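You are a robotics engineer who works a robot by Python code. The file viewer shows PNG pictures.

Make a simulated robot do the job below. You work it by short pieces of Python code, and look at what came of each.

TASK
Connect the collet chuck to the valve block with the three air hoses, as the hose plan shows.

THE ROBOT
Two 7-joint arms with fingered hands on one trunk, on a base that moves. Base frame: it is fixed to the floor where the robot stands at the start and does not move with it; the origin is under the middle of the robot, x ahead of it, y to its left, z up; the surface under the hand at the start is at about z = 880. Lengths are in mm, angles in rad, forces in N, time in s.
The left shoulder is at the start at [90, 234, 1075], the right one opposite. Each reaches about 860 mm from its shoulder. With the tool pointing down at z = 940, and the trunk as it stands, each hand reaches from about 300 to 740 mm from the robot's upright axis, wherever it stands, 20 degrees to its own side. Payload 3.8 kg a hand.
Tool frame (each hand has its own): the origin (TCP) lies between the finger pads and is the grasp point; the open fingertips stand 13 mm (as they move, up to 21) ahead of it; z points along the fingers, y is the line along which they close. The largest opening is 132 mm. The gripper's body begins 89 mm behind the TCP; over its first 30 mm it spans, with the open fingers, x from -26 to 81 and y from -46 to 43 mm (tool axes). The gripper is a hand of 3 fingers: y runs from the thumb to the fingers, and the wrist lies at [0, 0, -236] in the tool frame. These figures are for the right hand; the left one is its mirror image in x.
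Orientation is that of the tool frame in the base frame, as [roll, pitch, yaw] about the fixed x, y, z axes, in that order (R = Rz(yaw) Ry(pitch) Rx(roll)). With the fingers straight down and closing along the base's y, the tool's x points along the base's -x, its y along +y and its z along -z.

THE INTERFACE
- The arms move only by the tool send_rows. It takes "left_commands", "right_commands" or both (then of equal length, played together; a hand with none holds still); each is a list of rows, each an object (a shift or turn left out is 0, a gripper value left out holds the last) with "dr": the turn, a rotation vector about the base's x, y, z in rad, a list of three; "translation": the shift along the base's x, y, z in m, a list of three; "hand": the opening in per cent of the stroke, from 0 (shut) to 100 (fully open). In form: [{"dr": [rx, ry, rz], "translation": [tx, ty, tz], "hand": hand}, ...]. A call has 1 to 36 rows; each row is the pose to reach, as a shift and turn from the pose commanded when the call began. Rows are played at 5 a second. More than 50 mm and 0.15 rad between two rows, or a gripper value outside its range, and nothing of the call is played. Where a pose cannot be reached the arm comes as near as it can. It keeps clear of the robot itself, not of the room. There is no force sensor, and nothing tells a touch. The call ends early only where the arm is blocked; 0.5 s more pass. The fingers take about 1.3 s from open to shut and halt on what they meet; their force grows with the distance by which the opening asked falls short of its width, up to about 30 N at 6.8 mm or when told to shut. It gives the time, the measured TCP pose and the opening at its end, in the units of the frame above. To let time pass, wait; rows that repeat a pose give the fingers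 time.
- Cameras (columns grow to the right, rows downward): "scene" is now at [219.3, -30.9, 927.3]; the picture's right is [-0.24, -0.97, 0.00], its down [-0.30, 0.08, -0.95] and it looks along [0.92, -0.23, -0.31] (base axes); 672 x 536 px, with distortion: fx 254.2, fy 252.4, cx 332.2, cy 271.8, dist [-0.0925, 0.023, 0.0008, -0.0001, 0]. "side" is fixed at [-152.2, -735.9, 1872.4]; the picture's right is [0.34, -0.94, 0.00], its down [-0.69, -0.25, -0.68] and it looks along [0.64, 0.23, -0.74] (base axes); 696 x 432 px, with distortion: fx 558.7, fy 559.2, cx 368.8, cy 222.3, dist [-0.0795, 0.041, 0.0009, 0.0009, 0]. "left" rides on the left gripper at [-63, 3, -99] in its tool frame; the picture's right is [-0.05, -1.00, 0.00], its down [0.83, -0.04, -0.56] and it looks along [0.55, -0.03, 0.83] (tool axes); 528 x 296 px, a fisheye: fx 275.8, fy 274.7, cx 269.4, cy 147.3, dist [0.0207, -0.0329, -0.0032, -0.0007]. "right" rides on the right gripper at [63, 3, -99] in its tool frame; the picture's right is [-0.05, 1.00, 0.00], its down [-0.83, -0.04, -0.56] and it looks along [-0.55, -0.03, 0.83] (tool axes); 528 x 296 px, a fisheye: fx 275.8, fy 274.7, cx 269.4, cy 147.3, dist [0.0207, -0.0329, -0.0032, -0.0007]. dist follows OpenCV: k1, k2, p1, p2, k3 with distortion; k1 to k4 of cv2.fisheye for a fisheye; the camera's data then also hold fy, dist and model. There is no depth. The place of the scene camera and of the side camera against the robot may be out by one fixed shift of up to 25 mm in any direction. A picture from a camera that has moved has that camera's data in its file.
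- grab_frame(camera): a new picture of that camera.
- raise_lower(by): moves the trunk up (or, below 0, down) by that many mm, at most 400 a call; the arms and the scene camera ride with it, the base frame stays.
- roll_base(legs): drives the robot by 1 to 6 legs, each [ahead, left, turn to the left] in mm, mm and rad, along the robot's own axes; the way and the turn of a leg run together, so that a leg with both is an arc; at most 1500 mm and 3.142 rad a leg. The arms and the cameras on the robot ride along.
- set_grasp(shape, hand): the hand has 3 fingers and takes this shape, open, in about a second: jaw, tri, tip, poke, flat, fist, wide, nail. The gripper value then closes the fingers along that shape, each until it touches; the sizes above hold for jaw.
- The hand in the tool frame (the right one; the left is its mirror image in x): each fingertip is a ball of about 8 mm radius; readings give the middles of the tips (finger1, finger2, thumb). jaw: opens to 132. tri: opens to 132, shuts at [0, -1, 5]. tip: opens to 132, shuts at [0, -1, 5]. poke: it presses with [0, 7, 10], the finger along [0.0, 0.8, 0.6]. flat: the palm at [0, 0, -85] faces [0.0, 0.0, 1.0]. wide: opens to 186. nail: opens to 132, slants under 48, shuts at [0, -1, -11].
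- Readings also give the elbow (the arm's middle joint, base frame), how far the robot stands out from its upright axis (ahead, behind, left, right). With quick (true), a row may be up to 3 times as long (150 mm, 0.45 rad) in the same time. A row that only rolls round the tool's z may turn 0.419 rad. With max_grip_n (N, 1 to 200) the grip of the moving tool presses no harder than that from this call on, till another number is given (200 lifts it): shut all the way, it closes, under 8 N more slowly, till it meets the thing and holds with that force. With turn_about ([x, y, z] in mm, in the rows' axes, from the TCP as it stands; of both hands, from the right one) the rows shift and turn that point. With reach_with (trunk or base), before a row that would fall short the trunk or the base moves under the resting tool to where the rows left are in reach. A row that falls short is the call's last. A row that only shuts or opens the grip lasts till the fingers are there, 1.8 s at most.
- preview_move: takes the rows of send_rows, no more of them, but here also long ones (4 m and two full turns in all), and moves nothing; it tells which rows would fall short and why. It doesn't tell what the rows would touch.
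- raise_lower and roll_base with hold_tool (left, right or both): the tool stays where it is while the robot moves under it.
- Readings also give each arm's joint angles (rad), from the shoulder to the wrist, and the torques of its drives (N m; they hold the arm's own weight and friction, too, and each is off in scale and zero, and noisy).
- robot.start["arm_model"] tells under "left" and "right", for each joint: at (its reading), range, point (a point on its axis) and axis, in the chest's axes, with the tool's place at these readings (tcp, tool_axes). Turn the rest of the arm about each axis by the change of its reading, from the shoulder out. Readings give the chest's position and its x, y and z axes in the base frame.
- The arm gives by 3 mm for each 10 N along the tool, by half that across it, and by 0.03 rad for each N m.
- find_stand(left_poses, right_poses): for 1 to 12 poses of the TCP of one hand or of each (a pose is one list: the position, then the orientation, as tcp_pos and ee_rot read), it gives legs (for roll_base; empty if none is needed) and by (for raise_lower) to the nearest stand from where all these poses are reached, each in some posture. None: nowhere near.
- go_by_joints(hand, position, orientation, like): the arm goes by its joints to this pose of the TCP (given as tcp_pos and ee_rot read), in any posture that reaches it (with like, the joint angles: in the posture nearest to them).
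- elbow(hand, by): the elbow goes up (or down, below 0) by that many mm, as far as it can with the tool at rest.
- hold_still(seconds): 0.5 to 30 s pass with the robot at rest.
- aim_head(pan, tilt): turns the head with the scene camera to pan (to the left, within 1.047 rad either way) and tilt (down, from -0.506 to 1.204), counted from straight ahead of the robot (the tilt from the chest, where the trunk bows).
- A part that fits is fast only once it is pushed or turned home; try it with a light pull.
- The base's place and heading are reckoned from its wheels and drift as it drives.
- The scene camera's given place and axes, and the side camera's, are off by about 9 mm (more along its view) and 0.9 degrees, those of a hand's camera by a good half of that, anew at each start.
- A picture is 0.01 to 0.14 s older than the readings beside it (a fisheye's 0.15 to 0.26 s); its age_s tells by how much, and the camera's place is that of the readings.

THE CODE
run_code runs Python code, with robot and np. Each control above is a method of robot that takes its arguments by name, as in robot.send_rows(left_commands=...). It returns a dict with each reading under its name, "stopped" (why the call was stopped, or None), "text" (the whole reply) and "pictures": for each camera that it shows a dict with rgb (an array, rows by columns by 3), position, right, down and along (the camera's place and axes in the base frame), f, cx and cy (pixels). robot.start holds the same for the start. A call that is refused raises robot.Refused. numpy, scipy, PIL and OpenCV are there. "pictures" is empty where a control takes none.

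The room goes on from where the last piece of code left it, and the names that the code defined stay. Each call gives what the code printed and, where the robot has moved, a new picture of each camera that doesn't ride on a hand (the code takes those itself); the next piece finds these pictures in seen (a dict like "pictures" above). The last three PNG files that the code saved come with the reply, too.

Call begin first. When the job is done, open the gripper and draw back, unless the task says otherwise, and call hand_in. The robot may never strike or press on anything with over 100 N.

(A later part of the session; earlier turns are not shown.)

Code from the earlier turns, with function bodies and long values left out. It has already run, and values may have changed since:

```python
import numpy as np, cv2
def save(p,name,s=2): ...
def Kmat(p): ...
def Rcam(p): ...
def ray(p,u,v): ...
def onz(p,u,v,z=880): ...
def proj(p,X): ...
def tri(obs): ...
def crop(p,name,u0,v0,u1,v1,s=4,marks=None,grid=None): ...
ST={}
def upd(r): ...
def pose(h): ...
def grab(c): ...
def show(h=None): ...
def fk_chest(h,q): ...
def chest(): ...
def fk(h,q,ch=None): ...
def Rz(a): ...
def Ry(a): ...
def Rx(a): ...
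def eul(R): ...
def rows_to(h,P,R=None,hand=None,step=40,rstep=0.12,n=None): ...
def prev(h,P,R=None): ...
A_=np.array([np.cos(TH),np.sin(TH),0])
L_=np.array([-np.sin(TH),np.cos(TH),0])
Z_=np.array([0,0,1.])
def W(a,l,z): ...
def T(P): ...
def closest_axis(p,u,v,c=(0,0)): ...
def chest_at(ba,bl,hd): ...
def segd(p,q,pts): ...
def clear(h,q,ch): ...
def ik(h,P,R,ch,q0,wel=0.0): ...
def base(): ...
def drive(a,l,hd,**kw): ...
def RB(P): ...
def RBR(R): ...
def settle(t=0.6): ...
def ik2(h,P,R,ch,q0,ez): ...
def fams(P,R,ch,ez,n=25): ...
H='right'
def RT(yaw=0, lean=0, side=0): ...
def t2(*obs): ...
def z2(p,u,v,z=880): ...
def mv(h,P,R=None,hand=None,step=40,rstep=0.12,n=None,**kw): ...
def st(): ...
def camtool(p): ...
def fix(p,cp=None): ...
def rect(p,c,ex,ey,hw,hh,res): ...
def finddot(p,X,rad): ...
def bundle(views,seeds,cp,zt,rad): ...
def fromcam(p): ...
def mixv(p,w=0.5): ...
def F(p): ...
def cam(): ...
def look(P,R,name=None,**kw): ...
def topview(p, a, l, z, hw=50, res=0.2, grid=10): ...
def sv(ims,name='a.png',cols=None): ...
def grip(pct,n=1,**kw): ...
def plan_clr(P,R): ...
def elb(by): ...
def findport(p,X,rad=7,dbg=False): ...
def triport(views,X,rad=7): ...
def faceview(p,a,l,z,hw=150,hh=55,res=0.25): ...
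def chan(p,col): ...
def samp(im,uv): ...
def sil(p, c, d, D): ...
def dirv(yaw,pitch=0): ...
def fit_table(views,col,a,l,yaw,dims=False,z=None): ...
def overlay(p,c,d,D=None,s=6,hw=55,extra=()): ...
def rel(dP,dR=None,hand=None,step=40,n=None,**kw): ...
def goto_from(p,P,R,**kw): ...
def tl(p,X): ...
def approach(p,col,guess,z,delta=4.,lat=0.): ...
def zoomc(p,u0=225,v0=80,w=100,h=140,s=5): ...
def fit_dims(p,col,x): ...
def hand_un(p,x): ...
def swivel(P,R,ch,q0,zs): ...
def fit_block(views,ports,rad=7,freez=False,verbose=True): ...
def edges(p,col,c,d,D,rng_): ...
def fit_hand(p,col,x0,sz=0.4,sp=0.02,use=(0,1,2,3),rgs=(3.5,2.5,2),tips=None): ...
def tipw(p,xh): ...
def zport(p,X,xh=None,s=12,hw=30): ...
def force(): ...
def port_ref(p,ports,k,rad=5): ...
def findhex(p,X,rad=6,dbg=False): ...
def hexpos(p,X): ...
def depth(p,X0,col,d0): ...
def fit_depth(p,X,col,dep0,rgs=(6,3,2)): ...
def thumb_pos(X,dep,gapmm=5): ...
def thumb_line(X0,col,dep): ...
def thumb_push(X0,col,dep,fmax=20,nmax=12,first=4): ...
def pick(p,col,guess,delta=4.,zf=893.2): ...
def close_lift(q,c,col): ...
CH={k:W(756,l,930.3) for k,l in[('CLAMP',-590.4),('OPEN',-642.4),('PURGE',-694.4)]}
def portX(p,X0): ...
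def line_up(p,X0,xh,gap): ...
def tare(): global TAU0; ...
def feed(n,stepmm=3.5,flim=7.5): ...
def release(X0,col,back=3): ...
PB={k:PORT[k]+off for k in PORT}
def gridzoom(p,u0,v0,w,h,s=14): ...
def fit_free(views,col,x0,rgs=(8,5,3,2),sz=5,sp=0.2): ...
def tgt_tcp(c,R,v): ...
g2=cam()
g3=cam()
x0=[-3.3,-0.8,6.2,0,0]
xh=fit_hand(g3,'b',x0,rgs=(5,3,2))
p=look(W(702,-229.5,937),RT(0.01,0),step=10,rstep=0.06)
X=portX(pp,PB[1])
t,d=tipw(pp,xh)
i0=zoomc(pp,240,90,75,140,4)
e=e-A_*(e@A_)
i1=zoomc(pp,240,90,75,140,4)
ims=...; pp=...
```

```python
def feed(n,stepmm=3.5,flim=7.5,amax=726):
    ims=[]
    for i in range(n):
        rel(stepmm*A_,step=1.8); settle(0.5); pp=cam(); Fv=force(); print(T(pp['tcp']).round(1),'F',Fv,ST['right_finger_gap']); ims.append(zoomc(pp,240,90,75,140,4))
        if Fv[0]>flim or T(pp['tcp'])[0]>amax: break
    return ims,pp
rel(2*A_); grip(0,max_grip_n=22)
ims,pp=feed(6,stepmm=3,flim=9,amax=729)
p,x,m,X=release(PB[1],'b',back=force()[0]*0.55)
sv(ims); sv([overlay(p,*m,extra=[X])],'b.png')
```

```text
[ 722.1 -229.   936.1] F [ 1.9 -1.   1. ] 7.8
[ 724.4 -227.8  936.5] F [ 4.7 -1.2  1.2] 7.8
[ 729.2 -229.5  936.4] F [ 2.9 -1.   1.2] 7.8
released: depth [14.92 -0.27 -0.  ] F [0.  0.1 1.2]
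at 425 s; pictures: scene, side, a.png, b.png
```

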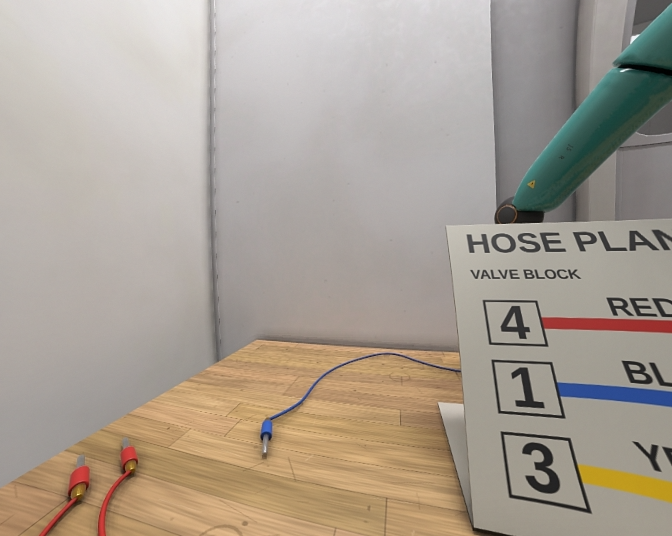

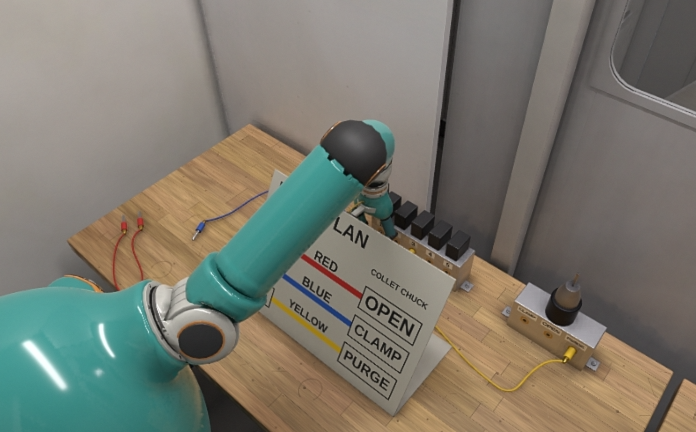

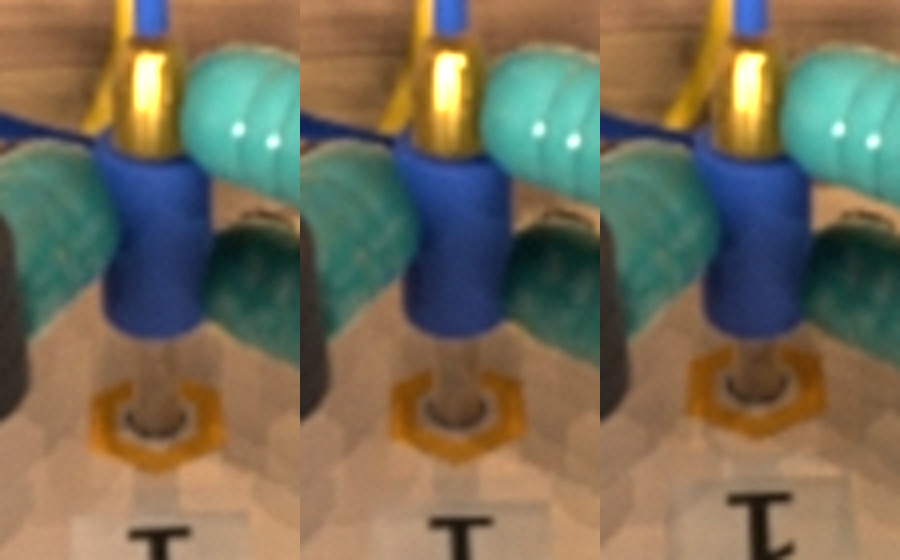

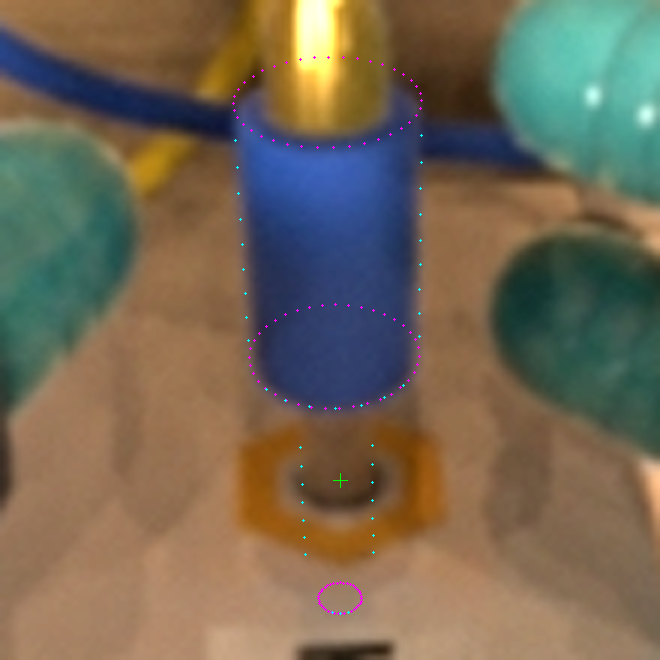

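```python
PB[1]=W(758,-228.5,930.3)
rel(24*Z_,step=8)
p,x,m,X,t=thumb_line(PB[1],'b',15)
sv([overlay(p,*m,s=5,extra=[X,m[0]-26*A_])]); save(p,'b.png')
```

```text
tcp [ 693.  -208.7  934.1] rot [-0.004 -0.001  0.   ] gap 27.3 q [-0.2   2.35 -0.49  1.86 -0.75  0.71  2.34] elb [ 526. -335. 1379.] clr 85
F [-0.1  0.1 -0.4] depth [16.24 -0.34  0.01] port [ 757.7 -227.4  930.3] tail in tool [-13.7 -20.3   3.9] thumb [0.0, -21.6, 3.7]
at 430 s; pictures: scene, side, a.png, b.png
```

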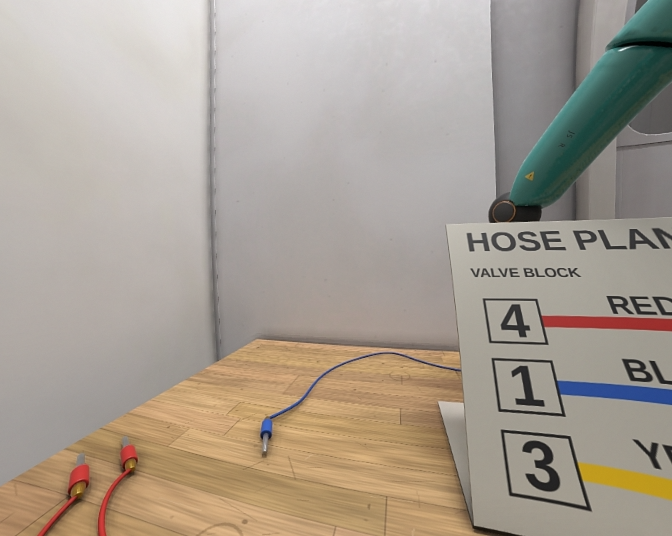

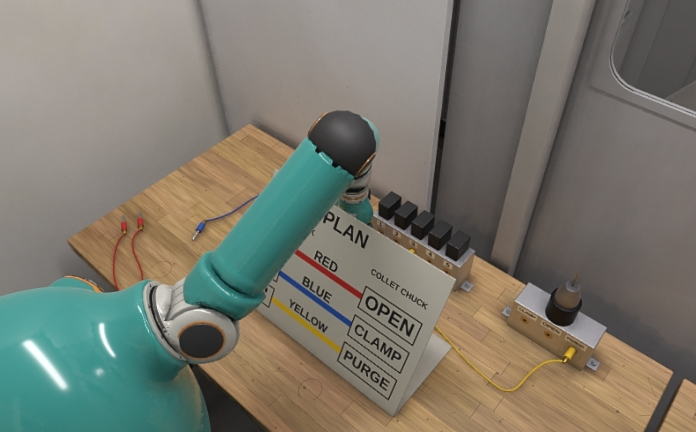

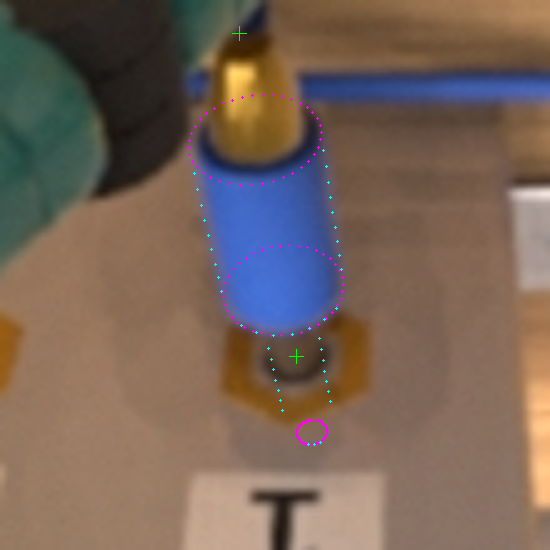

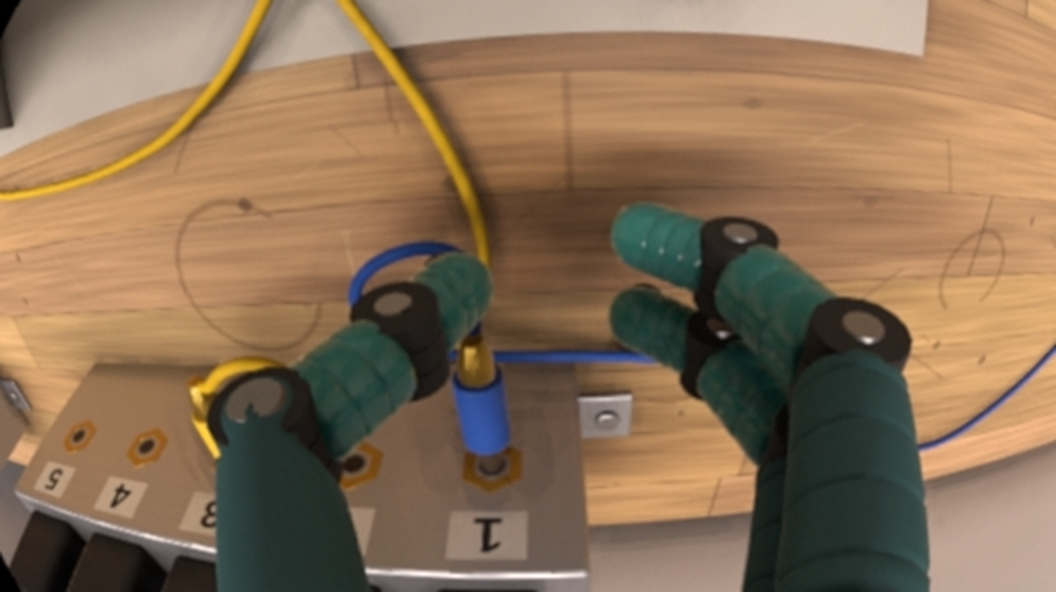

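```python
tare(); rel(0.8*L_+2*A_,step=2)
ims,tot=thumb_push(PB[1],'b',16,fmax=21,nmax=13,first=3)
sv(ims[-7:])
```

```text
[ 700.5 -206.3  934.3] F [1.2 0.1 0.3] depth [16.2  -0.44  0.03] tail in tool [ -6.6 -21.5   4.1]
[ 701.7 -205.6  932.6] F [ 4.   0.  -0.2] depth [15.93  0.01  0.02] tail in tool [ -3.8 -21.3   2.4]
[ 702.7 -206.3  933.7] F [ 7.  -0.3 -0.2] depth [17.27 -0.4   0.03] tail in tool [ -5.  -21.8   3.4]
[ 705.4 -206.6  933.7] F [11.6 -0.3  0.1] depth [18.65 -0.08  0.  ] tail in tool [ -4.3 -21.3   3.5]
[ 705.6 -206.6  933.5] F [13.6 -0.7 -0.8] depth [19.09 -0.23 -0.01] tail in tool [ -4.1 -21.1   3.3]
[ 711.2 -206.6  934.4] F [10.5 -0.7  0.4] depth [24.83 -0.48  0.03] tail in tool [ -5.1 -21.8   4.2]
[ 713.8 -207.1  933.6] F [11.3 -0.9  0.2] depth [27.68 -0.35  0.03] tail in tool [ -4.6 -21.2   3.4]
[ 715.6 -206.2  935.2] F [11.7 -0.5  0.4] depth [28.96 -0.27  0.02] tail in tool [ -5.9 -21.8   5. ]
[ 715.2 -206.7  934.4] F [14.3 -0.9  0.2] depth [28.98 -0.19  0.02] tail in tool [ -4.7 -21.4   4.2]
[ 716.4 -207.4  934.2] F [22.3 -1.4 -0.3] depth [28.87 -0.42  0.04] tail in tool [ -3.5 -21.    4. ]
at 443 s; pictures: scene, side, a.png
```

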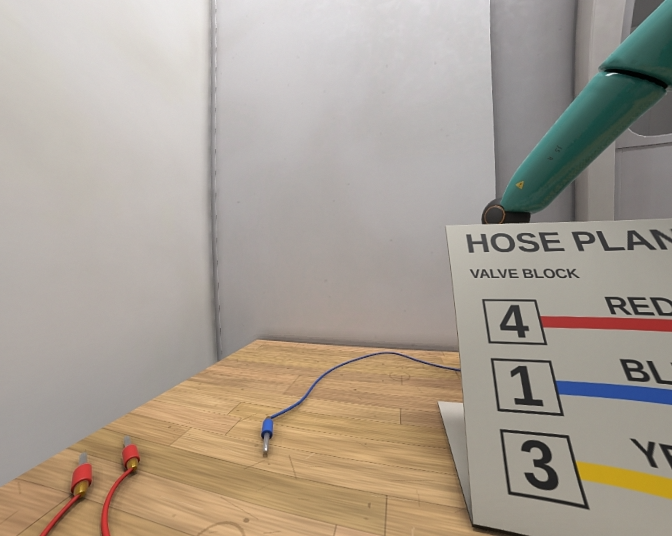

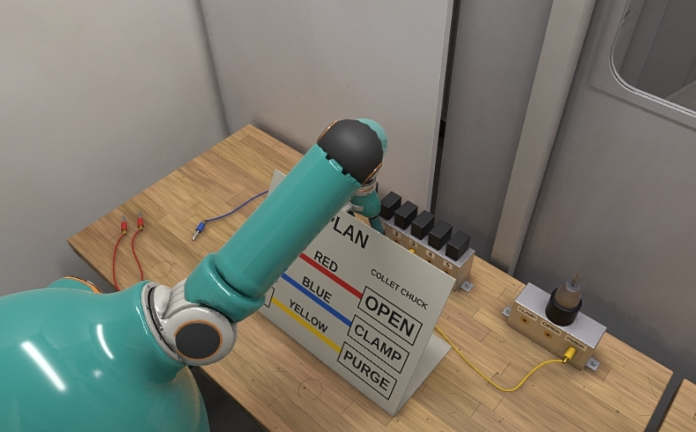

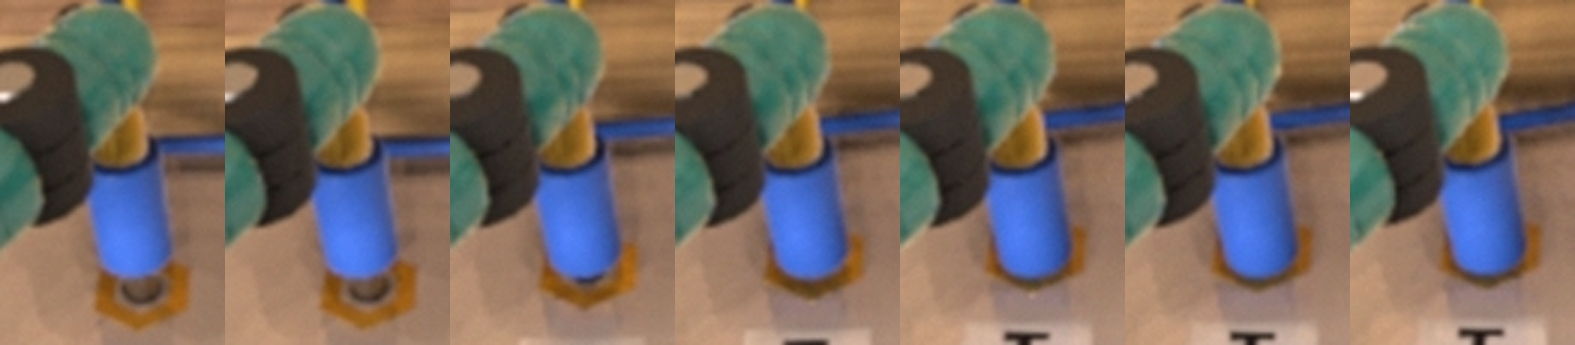

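```python
rel(-22*A_,step=4); settle(0.5); p=cam(); print(force(),depth(p,PB[1],'b',29)[0]); st()
rel(50*Z_,step=12); mv(H,W(712,-208,1075),RT(0),step=25); elb(80); st()
p=cam(); save(p,'a.png')
drive(77,60,1.0); settle(); st()
mv(H,W(690,90,1060),RT(0.8),step=30); elb(80); st()
mv(H,W(640,120,1030),RT(2.2),step=30); elb(80); st()
p=look(W(560,135,990),RT(3.4),step=30); elb(80); st(); save(p,'b.png')
```

```text
[ 0.  -0.   0.5] [28.848 -0.26   0.015]
tcp [ 704.4 -207.   934.2] rot [-0.004 -0.003  0.   ] gap 26.4 q [-0.23  2.33 -0.45  1.81 -0.75  0.74  2.32] elb [ 534. -340. 1375.] clr 95
tcp [ 712.1 -206.  1074.3] rot [0.006 0.005 0.001] gap 26.4 q [ 0.08  2.51 -0.61  1.7  -0.54  1.08  2.15] elb [ 476. -347. 1431.] clr 199
base [81.825 59.679  1.01 ]
tcp [ 715.    -0.5 1075.4] rot [0.006 0.005 0.003] gap 26.4 q [ 0.09  2.51 -0.61  1.7  -0.54  1.08  2.15] elb [ 481. -142. 1428.] clr 208
tcp [ 690.2   89.8 1059. ] rot [0.001 0.003 0.802] gap 26.4 q [-0.16  2.52 -0.24  1.71 -0.57  1.04  1.6 ] elb [ 496.  -96. 1423.] clr 223
tcp [ 637.8  121.  1029.1] rot [ 0.002 -0.001  2.198] gap 26.4 q [-0.2   2.55 -0.14  1.89 -0.64  0.92  0.39] elb [ 492.  -89. 1427.] clr 219
tcp [561.7 132.4 990.9] rot [-0.002 -0.003 -2.887] gap 26.4 q [-0.23  2.56 -0.02  2.14 -0.8   0.76 -0.48] elb [ 495.  -76. 1429.] clr 216
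at 463 s; pictures: scene, side, a.png, b.png
```

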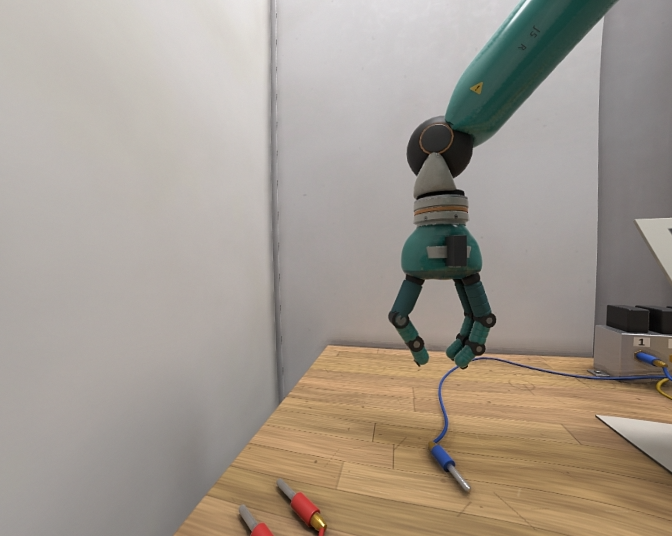

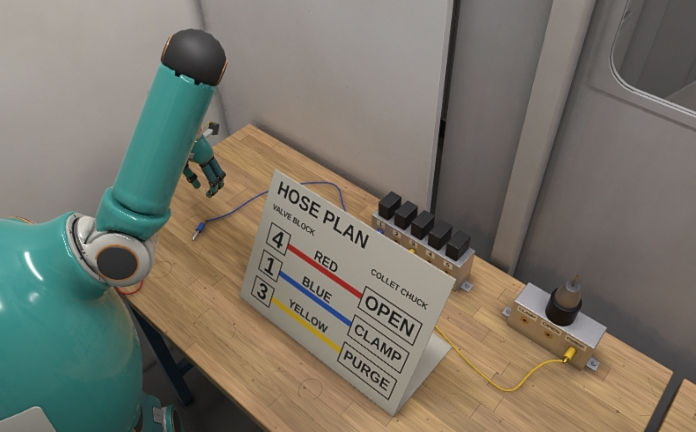

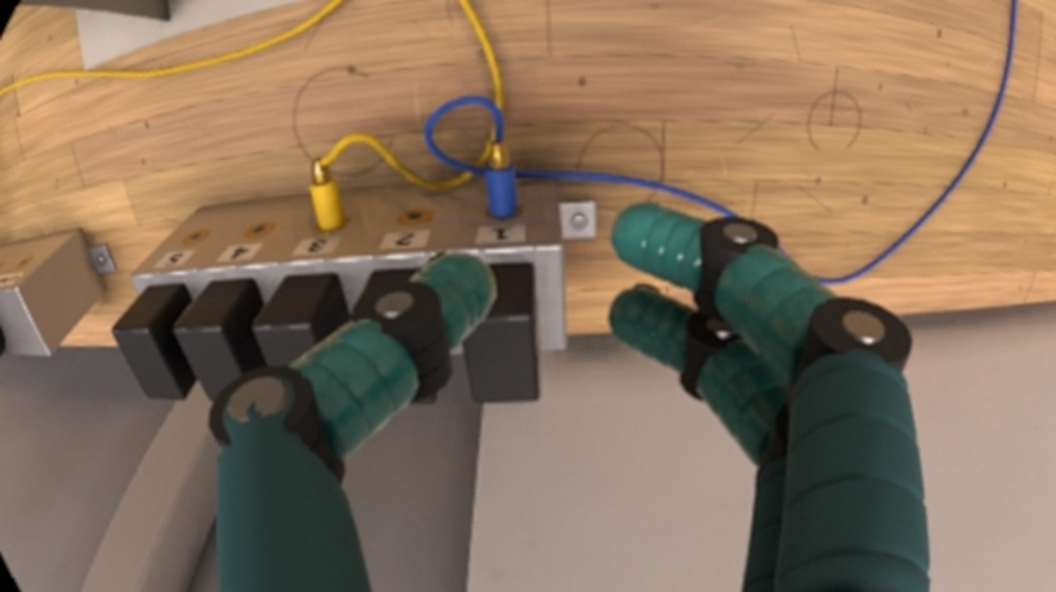

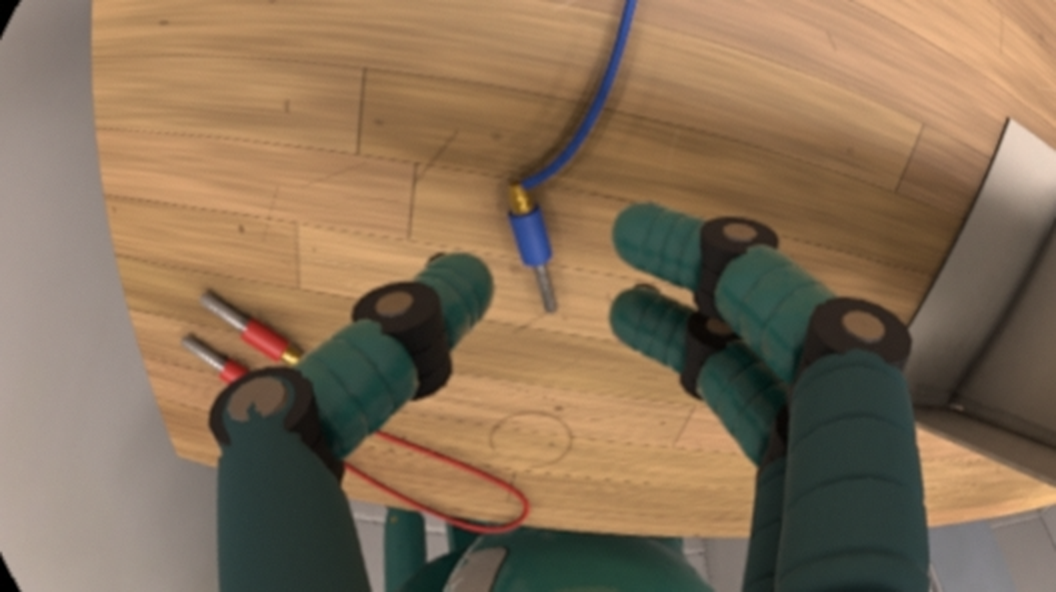

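```python
def pick2(p,col,guess,delta=3.3):
    q,x,c,d=approach(p,col,guess,915,delta)
    grip(16); 
    q,x,c,d=approach(q,col,x,899,delta); tare()
    q,x,c,d=approach(q,col,x,895,delta); print(force(),ST['right_finger_gap'])
    for i in range(4):
        if force()[2]<-2.0: break
        rel(-1.3*Z_); settle(0.5); q=cam(); print('z',q['tcp'][2].round(1),force(),ST['right_finger_gap'])
    x,(c,d,D)=fit_table([q],col,*x); print('in tool',tl(q,c).round(1),(q['Rt'].T@d).round(3))
    return q,x,c,d
g=T(onz(p,531/2,237/2,887.5)); print(g)
x,(c,d,D)=fit_table([p],'b',g[0],g[1],3.58)
p=look(c-3*d+55*Z_,RT(x[2]),step=20); st()
q,x,c,d=pick2(p,'b',x); sv([overlay(q,c,d,hw=68)])
```

```text
[520.418 130.631 887.5  ]
fit [522.457 131.648   3.585] rms 0.37 n [[18, 14, 7, 3]]
tcp [523.7 132.9 945.6] rot [ 0.002 -0.002 -2.701] gap 26.4 q [-0.43  2.45  0.19  2.26 -1.13  0.73 -0.31] elb [ 525.  -74. 1393.] clr 196
fit [521.464 131.744   3.582] rms 0.31 n [[18, 14, 7, 3]]
fit [521.913 131.3     3.579] rms 0.52 n [[18, 14, 7, 3]]
plug in tool [-2.8  0.4 25.6] dir [-1.    -0.007 -0.001] tcp z 913.1
tcp [524.6 131.9 912.8] rot [-0.007  0.    -2.698] gap 26.4 q [-0.59  2.44  0.27  2.24 -1.26  0.68 -0.22] elb [ 542.  -64. 1373.] clr 177
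fit [521.913 131.3     3.579] rms 0.52 n [[18, 14, 7, 3]]
fit [522.606 131.647   3.577] rms 0.5 n [[18, 13, 7, 3]]
plug in tool [-4.4 -0.1 10.8] dir [-1.    -0.    -0.002] tcp z 898.3
tcp [526.3 132.5 898.4] rot [ 0.006  0.001 -2.707] gap 20.7 q [-0.67  2.44  0.32  2.22 -1.32  0.67 -0.17] elb [ 545.  -57. 1365.] clr 173
fit [522.606 131.647   3.577] rms 0.5 n [[18, 13, 7, 3]]
fit [522.588 131.413   3.574] rms 0.56 n [[18, 14, 7, 3]]
plug in tool [-3.8  1.3  8.3] dir [-1.    -0.004 -0.001] tcp z 895.8
tcp [524.9 133.8 895.6] rot [ 0.004  0.001 -2.705] gap 20.7 q [-0.71  2.42  0.37  2.22 -1.35  0.69 -0.15] elb [ 550.  -59. 1354.] clr 169
[ 0.1  0.1 -0.4] 20.7
z 894.9 [-0.1 -0.  -0.2] 20.9
z 894.6 [-0.2  0.5 -2.4] 22.2
fit [522.41  131.371   3.577] rms 0.57 n [[18, 14, 7, 3]]
in tool [-3.8  1.2  7.1] [-1.    -0.001 -0.003]
at 473 s; pictures: scene, side, a.png
```

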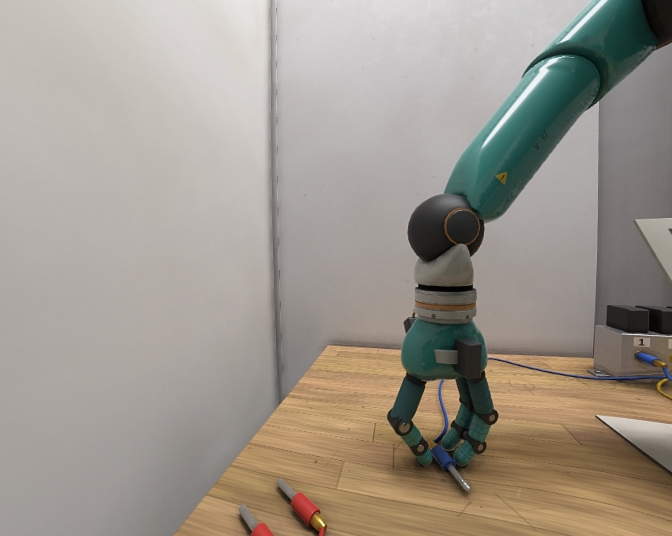

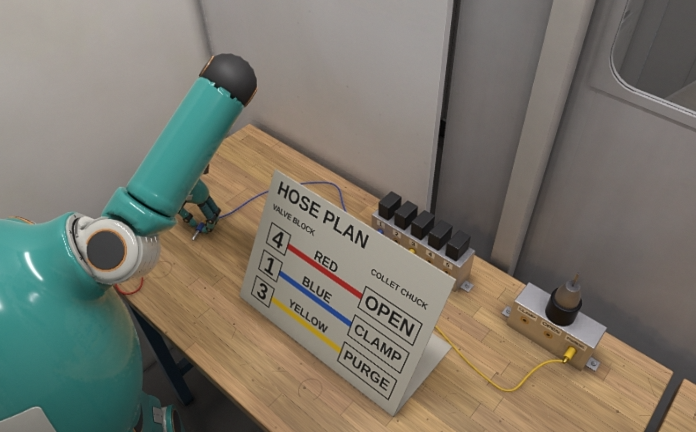

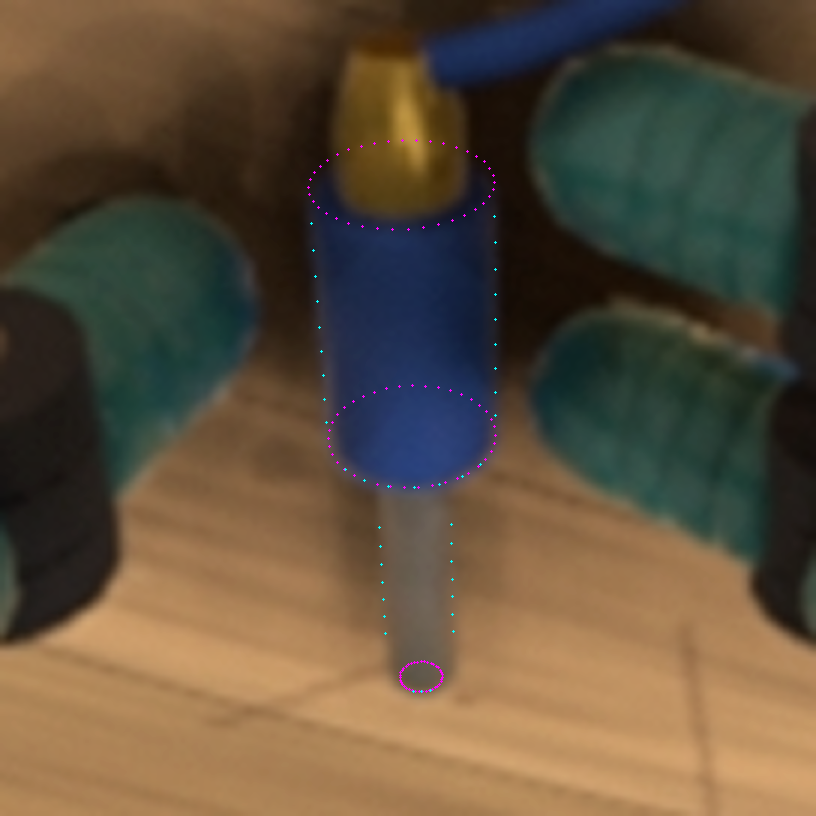

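```python
def close_lift(q,c,col,f=7):
    v=tl(q,c)
    grip(0,max_grip_n=f); settle(0.5); g2=cam(); print(ST['right_fingertips'])
    rel([0,0,30],step=8); settle(0.6); g3=cam(); print(ST['right_finger_gap'],ST['right_fingertips']); st()
    x0=[v[0],0.5,v[2],0,0]
    fit_hand(g2,col,x0,rgs=(6,4,2.5,2),sz=0.2); xh=fit_hand(g3,col,x0,rgs=(6,4,2.5,2),sz=0.2,sp=0.01)
    return xh,g2,g3
xh,g2,g3=close_lift(q,c,'b')
mv(H,W(570,135,1010),RT(3.3),step=25); elb(80)
mv(H,W(640,120,1040),RT(2.0),step=25); elb(80); st()
mv(H,W(690,80,1060),RT(0.8),step=25); elb(80); st()
mv(H,W(710,5,1070),RT(0),step=25); elb(80); st()
g4=cam(); print(ST['right_fingertips'])
sv([overlay(g,*hand_un(g,xh),hw=68,s=5) for g in(g2,g3,g4)]); save(g4,'b.png')
```

```text
[[12.0, 11.1, 5.3], [-12.1, 12.2, 5.4], [0.1, -14.0, 3.7]]
7.4 [[12.0, 11.1, 5.3], [-12.1, 12.2, 5.4], [0.1, -14.0, 3.7]]
tcp [525.8 133.4 922.3] rot [ 0.004  0.001 -2.705] gap 7.4 q [-0.64  2.34  0.4   2.23 -1.31  0.81 -0.18] elb [ 549.  -84. 1359.] clr 170
hand fit [-3.184 -0.078  7.118 -0.     0.006] tip [-44.18  -0.08   6.87] rms 0.49 [ 6 14  6  3]
hand fit [-2.75  -0.26   7.184 -0.016 -0.009] tip [-43.74  -0.93   7.56] rms 0.61 [ 4 14  6  3]
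tcp [ 640.8  119.4 1041.3] rot [0.007 0.009 1.996] gap 7.0 q [-0.17  2.55 -0.14  1.87 -0.64  0.96  0.6 ] elb [ 490.  -90. 1428.] clr 226
tcp [ 689.2   79.7 1060. ] rot [-0.005 -0.009  0.802] gap 7.0 q [-0.12  2.52 -0.29  1.74 -0.59  1.02  1.59] elb [ 494. -105. 1426.] clr 219
tcp [ 710.3    4.9 1069.6] rot [ 0.001  0.006 -0.004] gap 7.0 q [ 0.1   2.51 -0.6   1.73 -0.56  1.07  2.19] elb [ 481. -141. 1427.] clr 205
[[12.0, 11.1, 5.3], [-12.1, 12.2, 5.4], [0.0, -12.9, 3.8]]
at 491 s; pictures: scene, side, b.png
```

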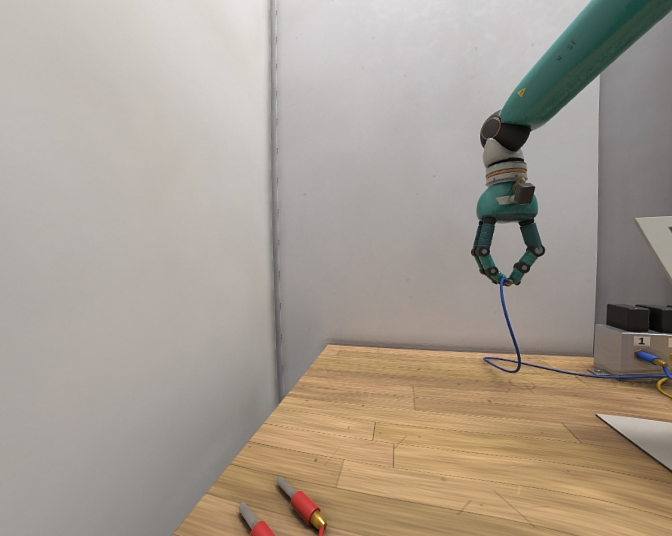

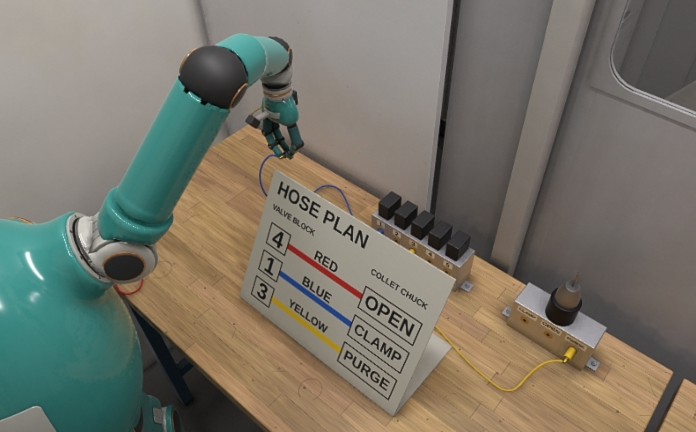

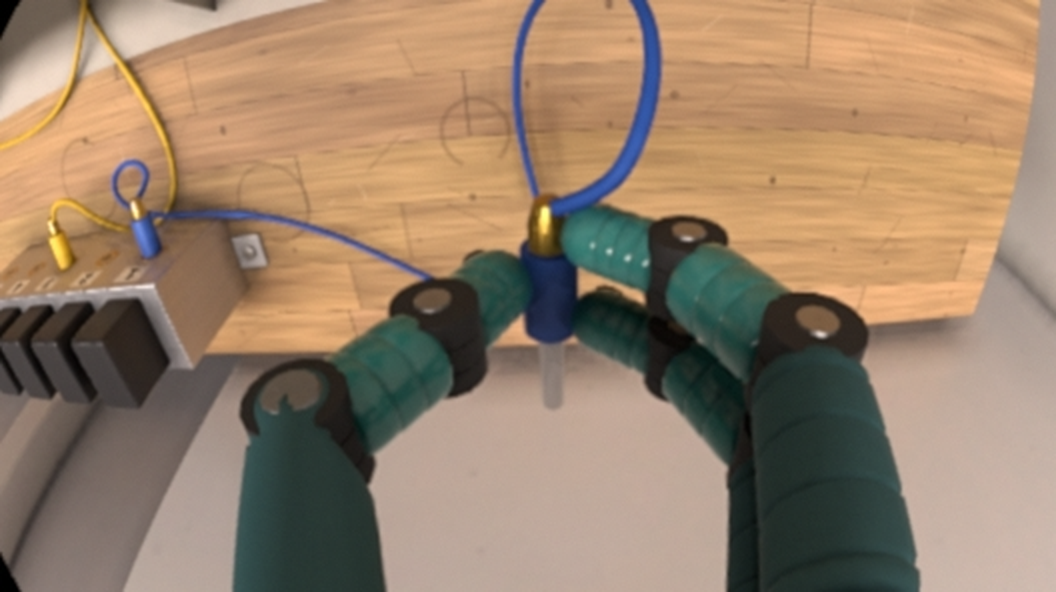

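```python
tare(); drive(77,-270,1.0); settle(0.5); st(); g5=cam(); print(force(),ST['right_fingertips']); save(g5,'b.png')
sv([overlay(g,*hand_un(g,xh),hw=68,s=4) for g in(g3,g4,g5)])
```

```text
base [  65.6   -271.218    0.994]
tcp [ 700.2 -337.3 1070.2] rot [-0.002  0.007 -0.019] gap 7.0 q [ 0.1   2.51 -0.6   1.72 -0.56  1.07  2.19] elb [ 470. -479. 1426.] clr 189
[-0.   0.4 -0.3] [[12.0, 11.1, 5.3], [-12.1, 12.2, 5.4], [0.0, -12.9, 3.8]]
at 494 s; pictures: scene, side, b.png, a.png
```

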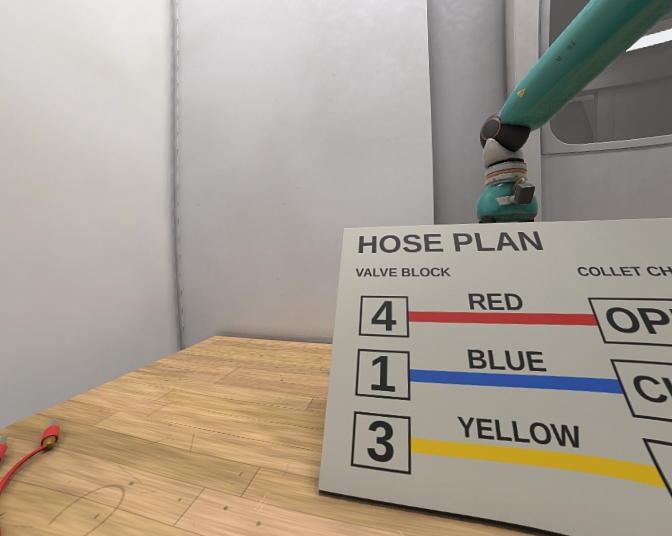

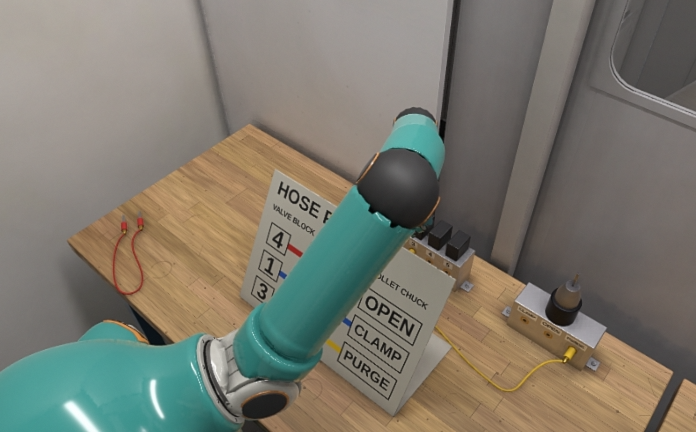

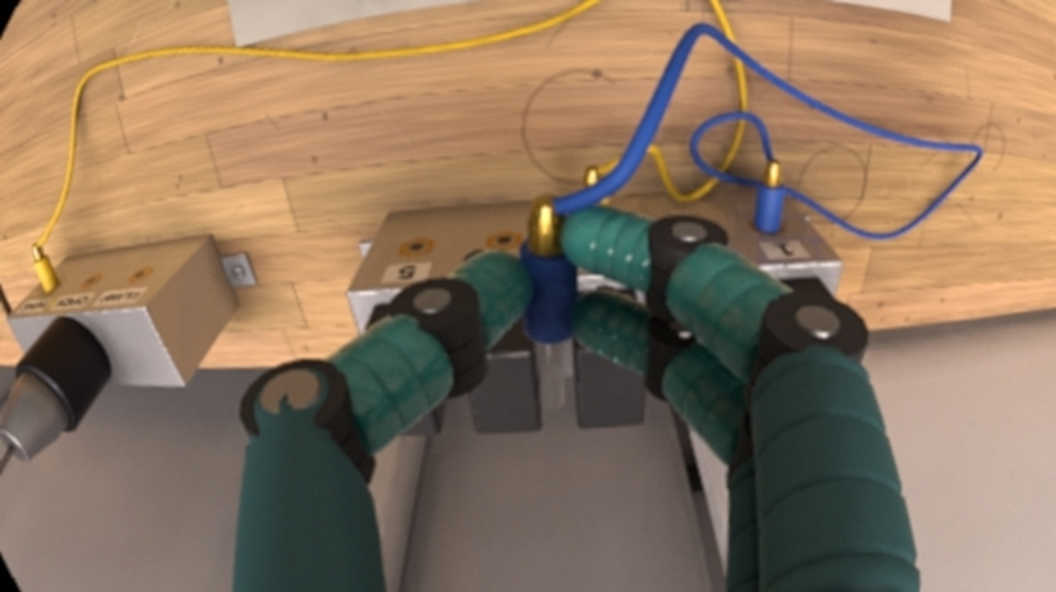

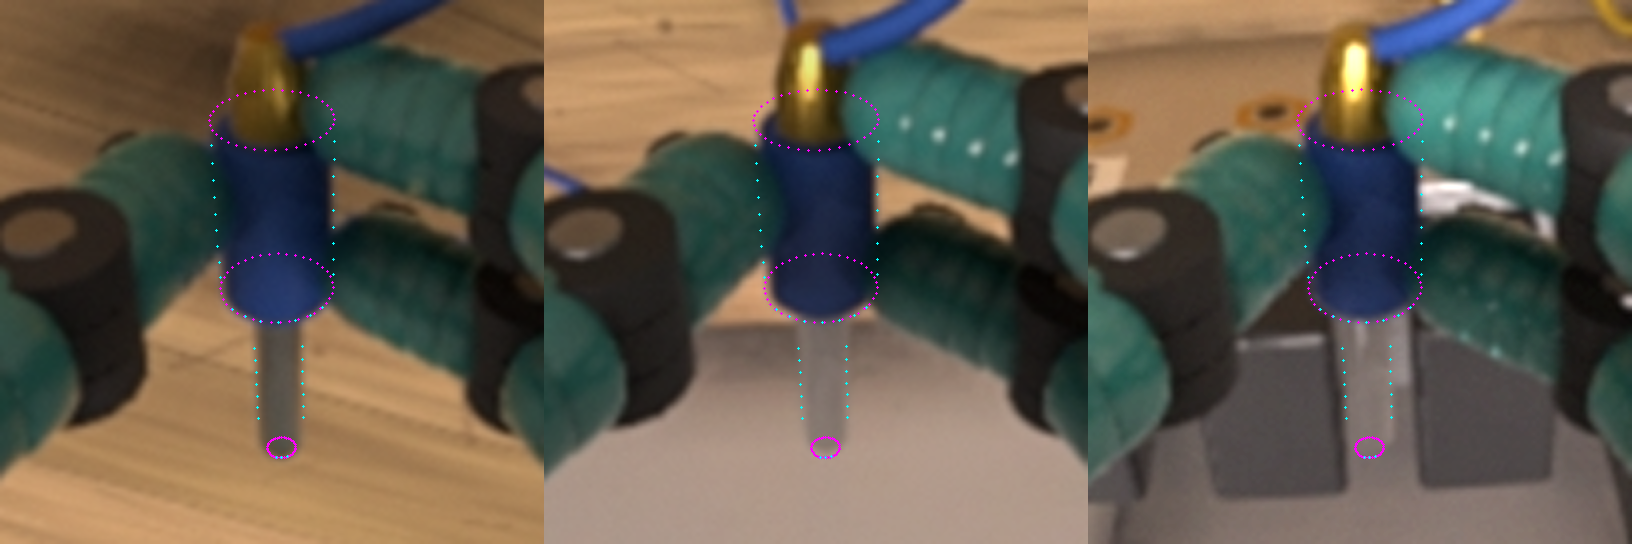

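```python
drive(76,-500,1.0); settle(0.5); st(); print(force()); vs=[cam()]; save(vs[0],'b.png')
CB=fit_block(vs,{k:CH[k] for k in('CLAMP','OPEN')},9); print(CB and T(CB['CLAMP']))
```

```text
base [  81.457 -494.347    1.   ]
tcp [ 714.3 -558.2 1070.1] rot [ 0.001  0.007 -0.014] gap 7.0 q [ 0.1   2.51 -0.6   1.72 -0.56  1.07  2.19] elb [ 480. -701. 1429.] clr 203
[-0.   0.4 -0.5]
block shift [ 4.24  -1.291  0.003  0.   ] obs [(0, 'CLAMP'), (0, 'OPEN')] res [-0.1  0.1  0.1 -0.1]
[ 760.233 -591.691  930.303]
at 497 s; pictures: scene, side, b.png
```

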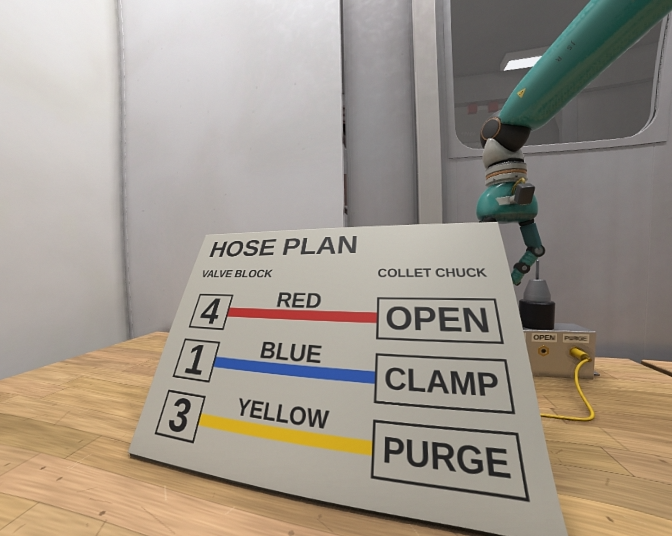

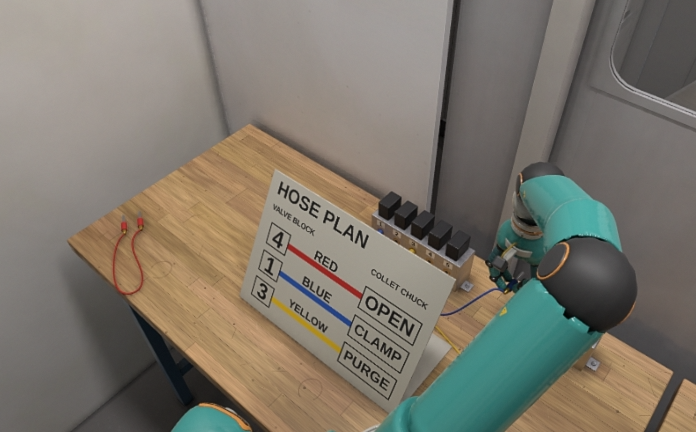

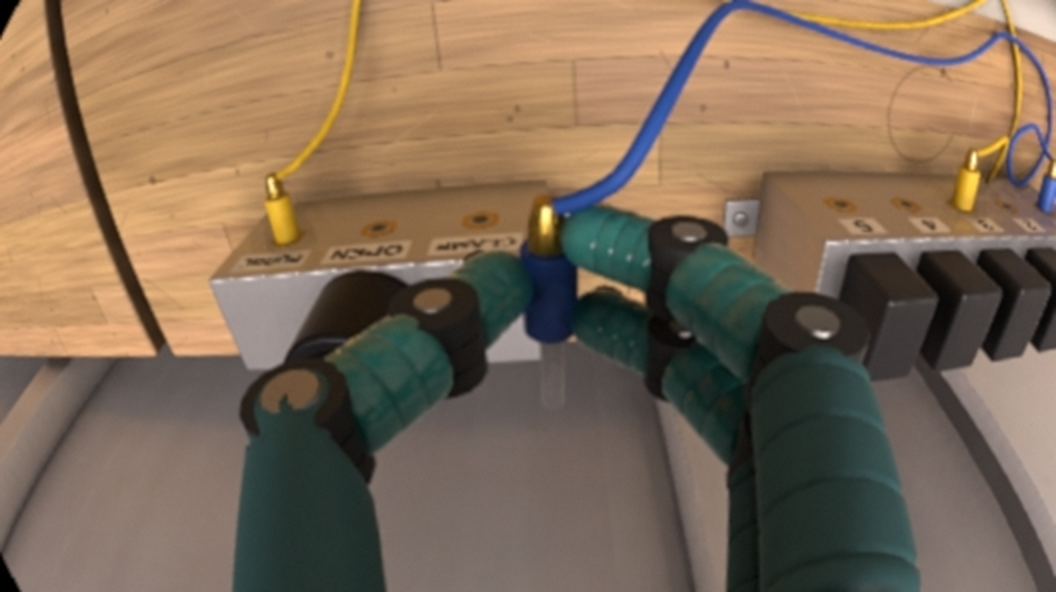

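```python
vs.append(look(W(703,-590,1000),RT(0.015),step=20)); st()
p=look(W(700,-591,938),RT(0.015),step=20); vs.append(p); st(); tare(); print(ST['right_fingertips'])
CB=fit_block(vs,{k:CB[k] for k in('CLAMP','OPEN')},5)
x=fit_hand(p,'b',xh)
X=portX(p,CB['CLAMP']); t,d=tipw(p,xh); print(T(X),T(X-t),T(d))
sv([overlay(p,*hand_un(p,xh),hw=68,extra=[X]),cv2.resize(gridzoom(p,255,165,40,65,12),(502,816))])
```

```text
tcp [ 702.3 -590.  1001.1] rot [0.003 0.    0.008] gap 7.0 q [ 0.28  2.38 -0.8   1.87 -0.79  0.93  2.27] elb [ 497. -739. 1397.] clr 160
tcp [ 698.7 -589.6  936.6] rot [ 0.003 -0.001  0.017] gap 7.0 q [ 0.15  2.26 -0.76  1.89 -0.92  0.8   2.36] elb [ 528. -734. 1368.] clr 131
[[11.9, 9.6, 5.6], [-12.1, 12.2, 5.4], [0.0, -12.9, 3.8]]
block shift [-0.19   0.215 -0.019  0.001] obs [(0, 'CLAMP'), (0, 'OPEN'), (2, 'CLAMP')] res [ 0.1 -0.1  0.2 -0.3 -0.2  0.3]
hand fit [-2.156 -0.661  7.399  0.002 -0.018] tip [-43.15  -0.58   8.12] rms 0.52 [ 3 14  6  3]
[ 759.823 -591.403  930.042] [16.121 -1.933  0.134] [ 1.     0.001 -0.009]
at 501 s; pictures: scene, side, a.png
```

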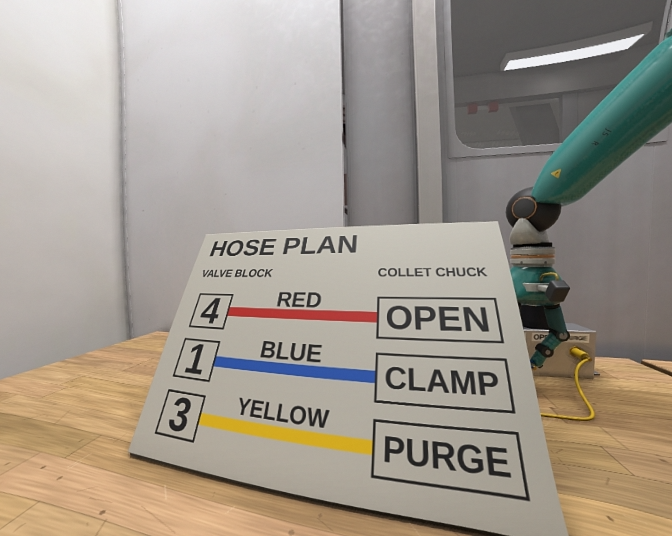

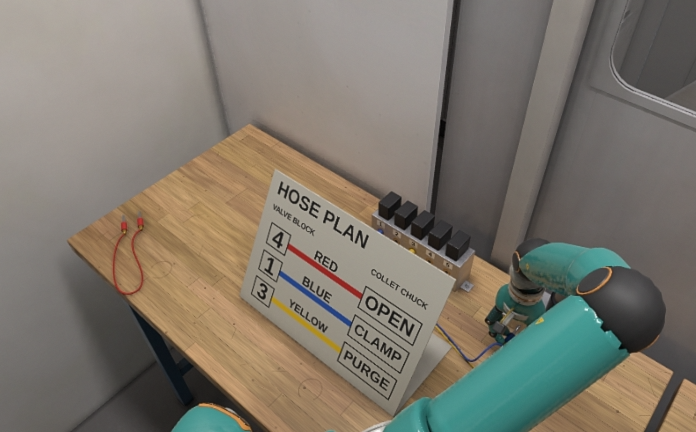

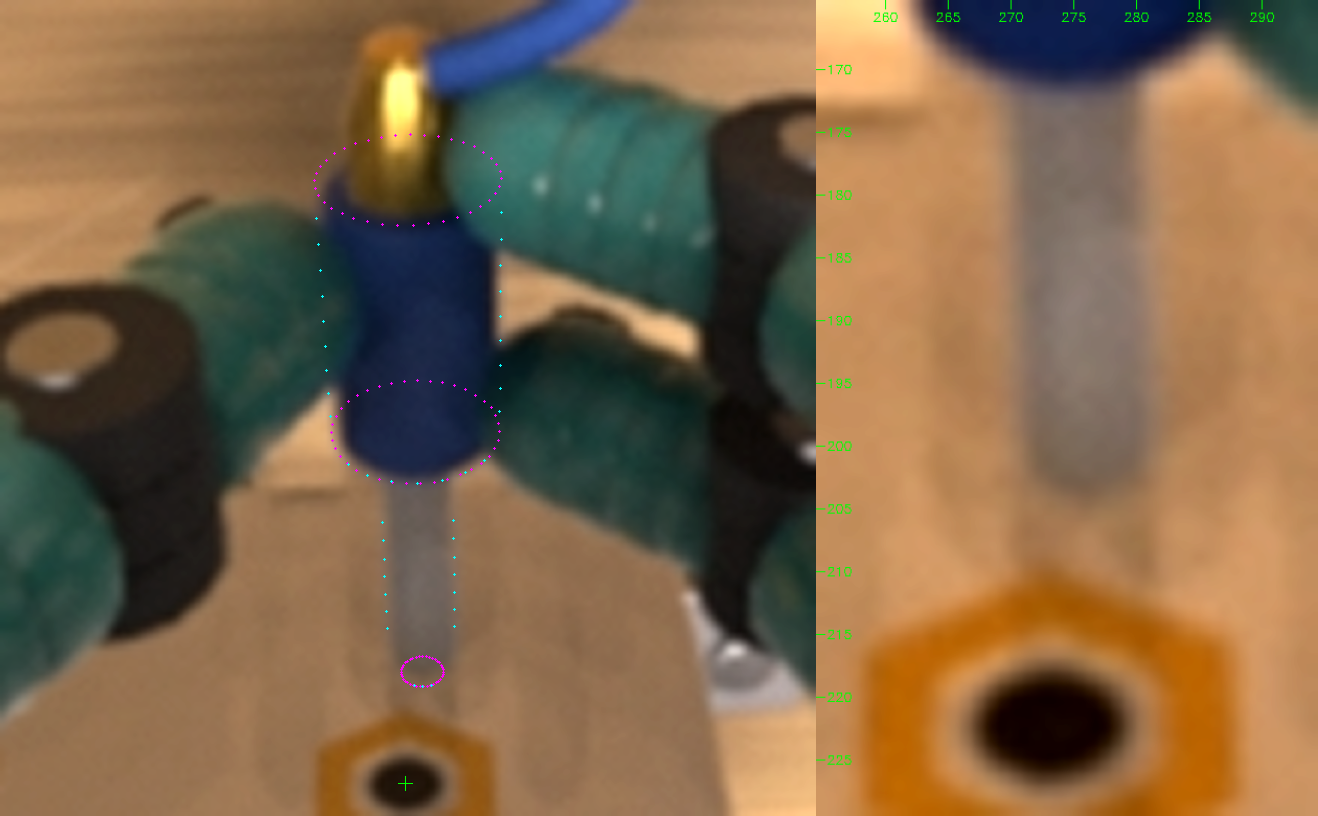

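```python
xh=np.array([-3.1,-0.55,8.5,-0.003,-0.022])
def enter(p,X0,xh,gap=5):
    X=portX(p,X0); t,d=tipw(p,xh)
    rel(X-t-gap*A_,step=3); settle(0.6); pp=cam(); X=portX(pp,X0); t,d=tipw(pp,xh); print(T(X-t),force()); i0=zoomc(pp,240,90,75,140,4)
    e=X-t; ga=e@A_; e=e-A_*ga
    rel((ga-2.5)*A_+e*0.7,step=1.5); settle(0.5); pp=cam(); print(T(pp['tcp']),force()); i1=zoomc(pp,240,90,75,140,4)
    ims=[]
    if force()[0]<1.5: ims,pp=feed(3,stepmm=2.2,flim=1.5,amax=735)
    sv([i0,i1]+ims); return pp
pp=enter(p,CB['CLAMP'],xh)
```

```text
[ 5.857 -0.078 -0.285] [0.1 0.  0.3]
[ 713.943 -591.22   940.469] [ 0.1  0.  -0.1]
[ 716.7 -591.7  938.3] F [ 1.  -0.5  0.1] 7.0
[ 718.2 -591.7  938.5] F [ 0.3 -0.4  0.5] 7.0
[ 720.5 -592.   938.7] F [ 0.3 -0.6  0.6] 7.0
at 507 s; pictures: scene, side, a.png
```

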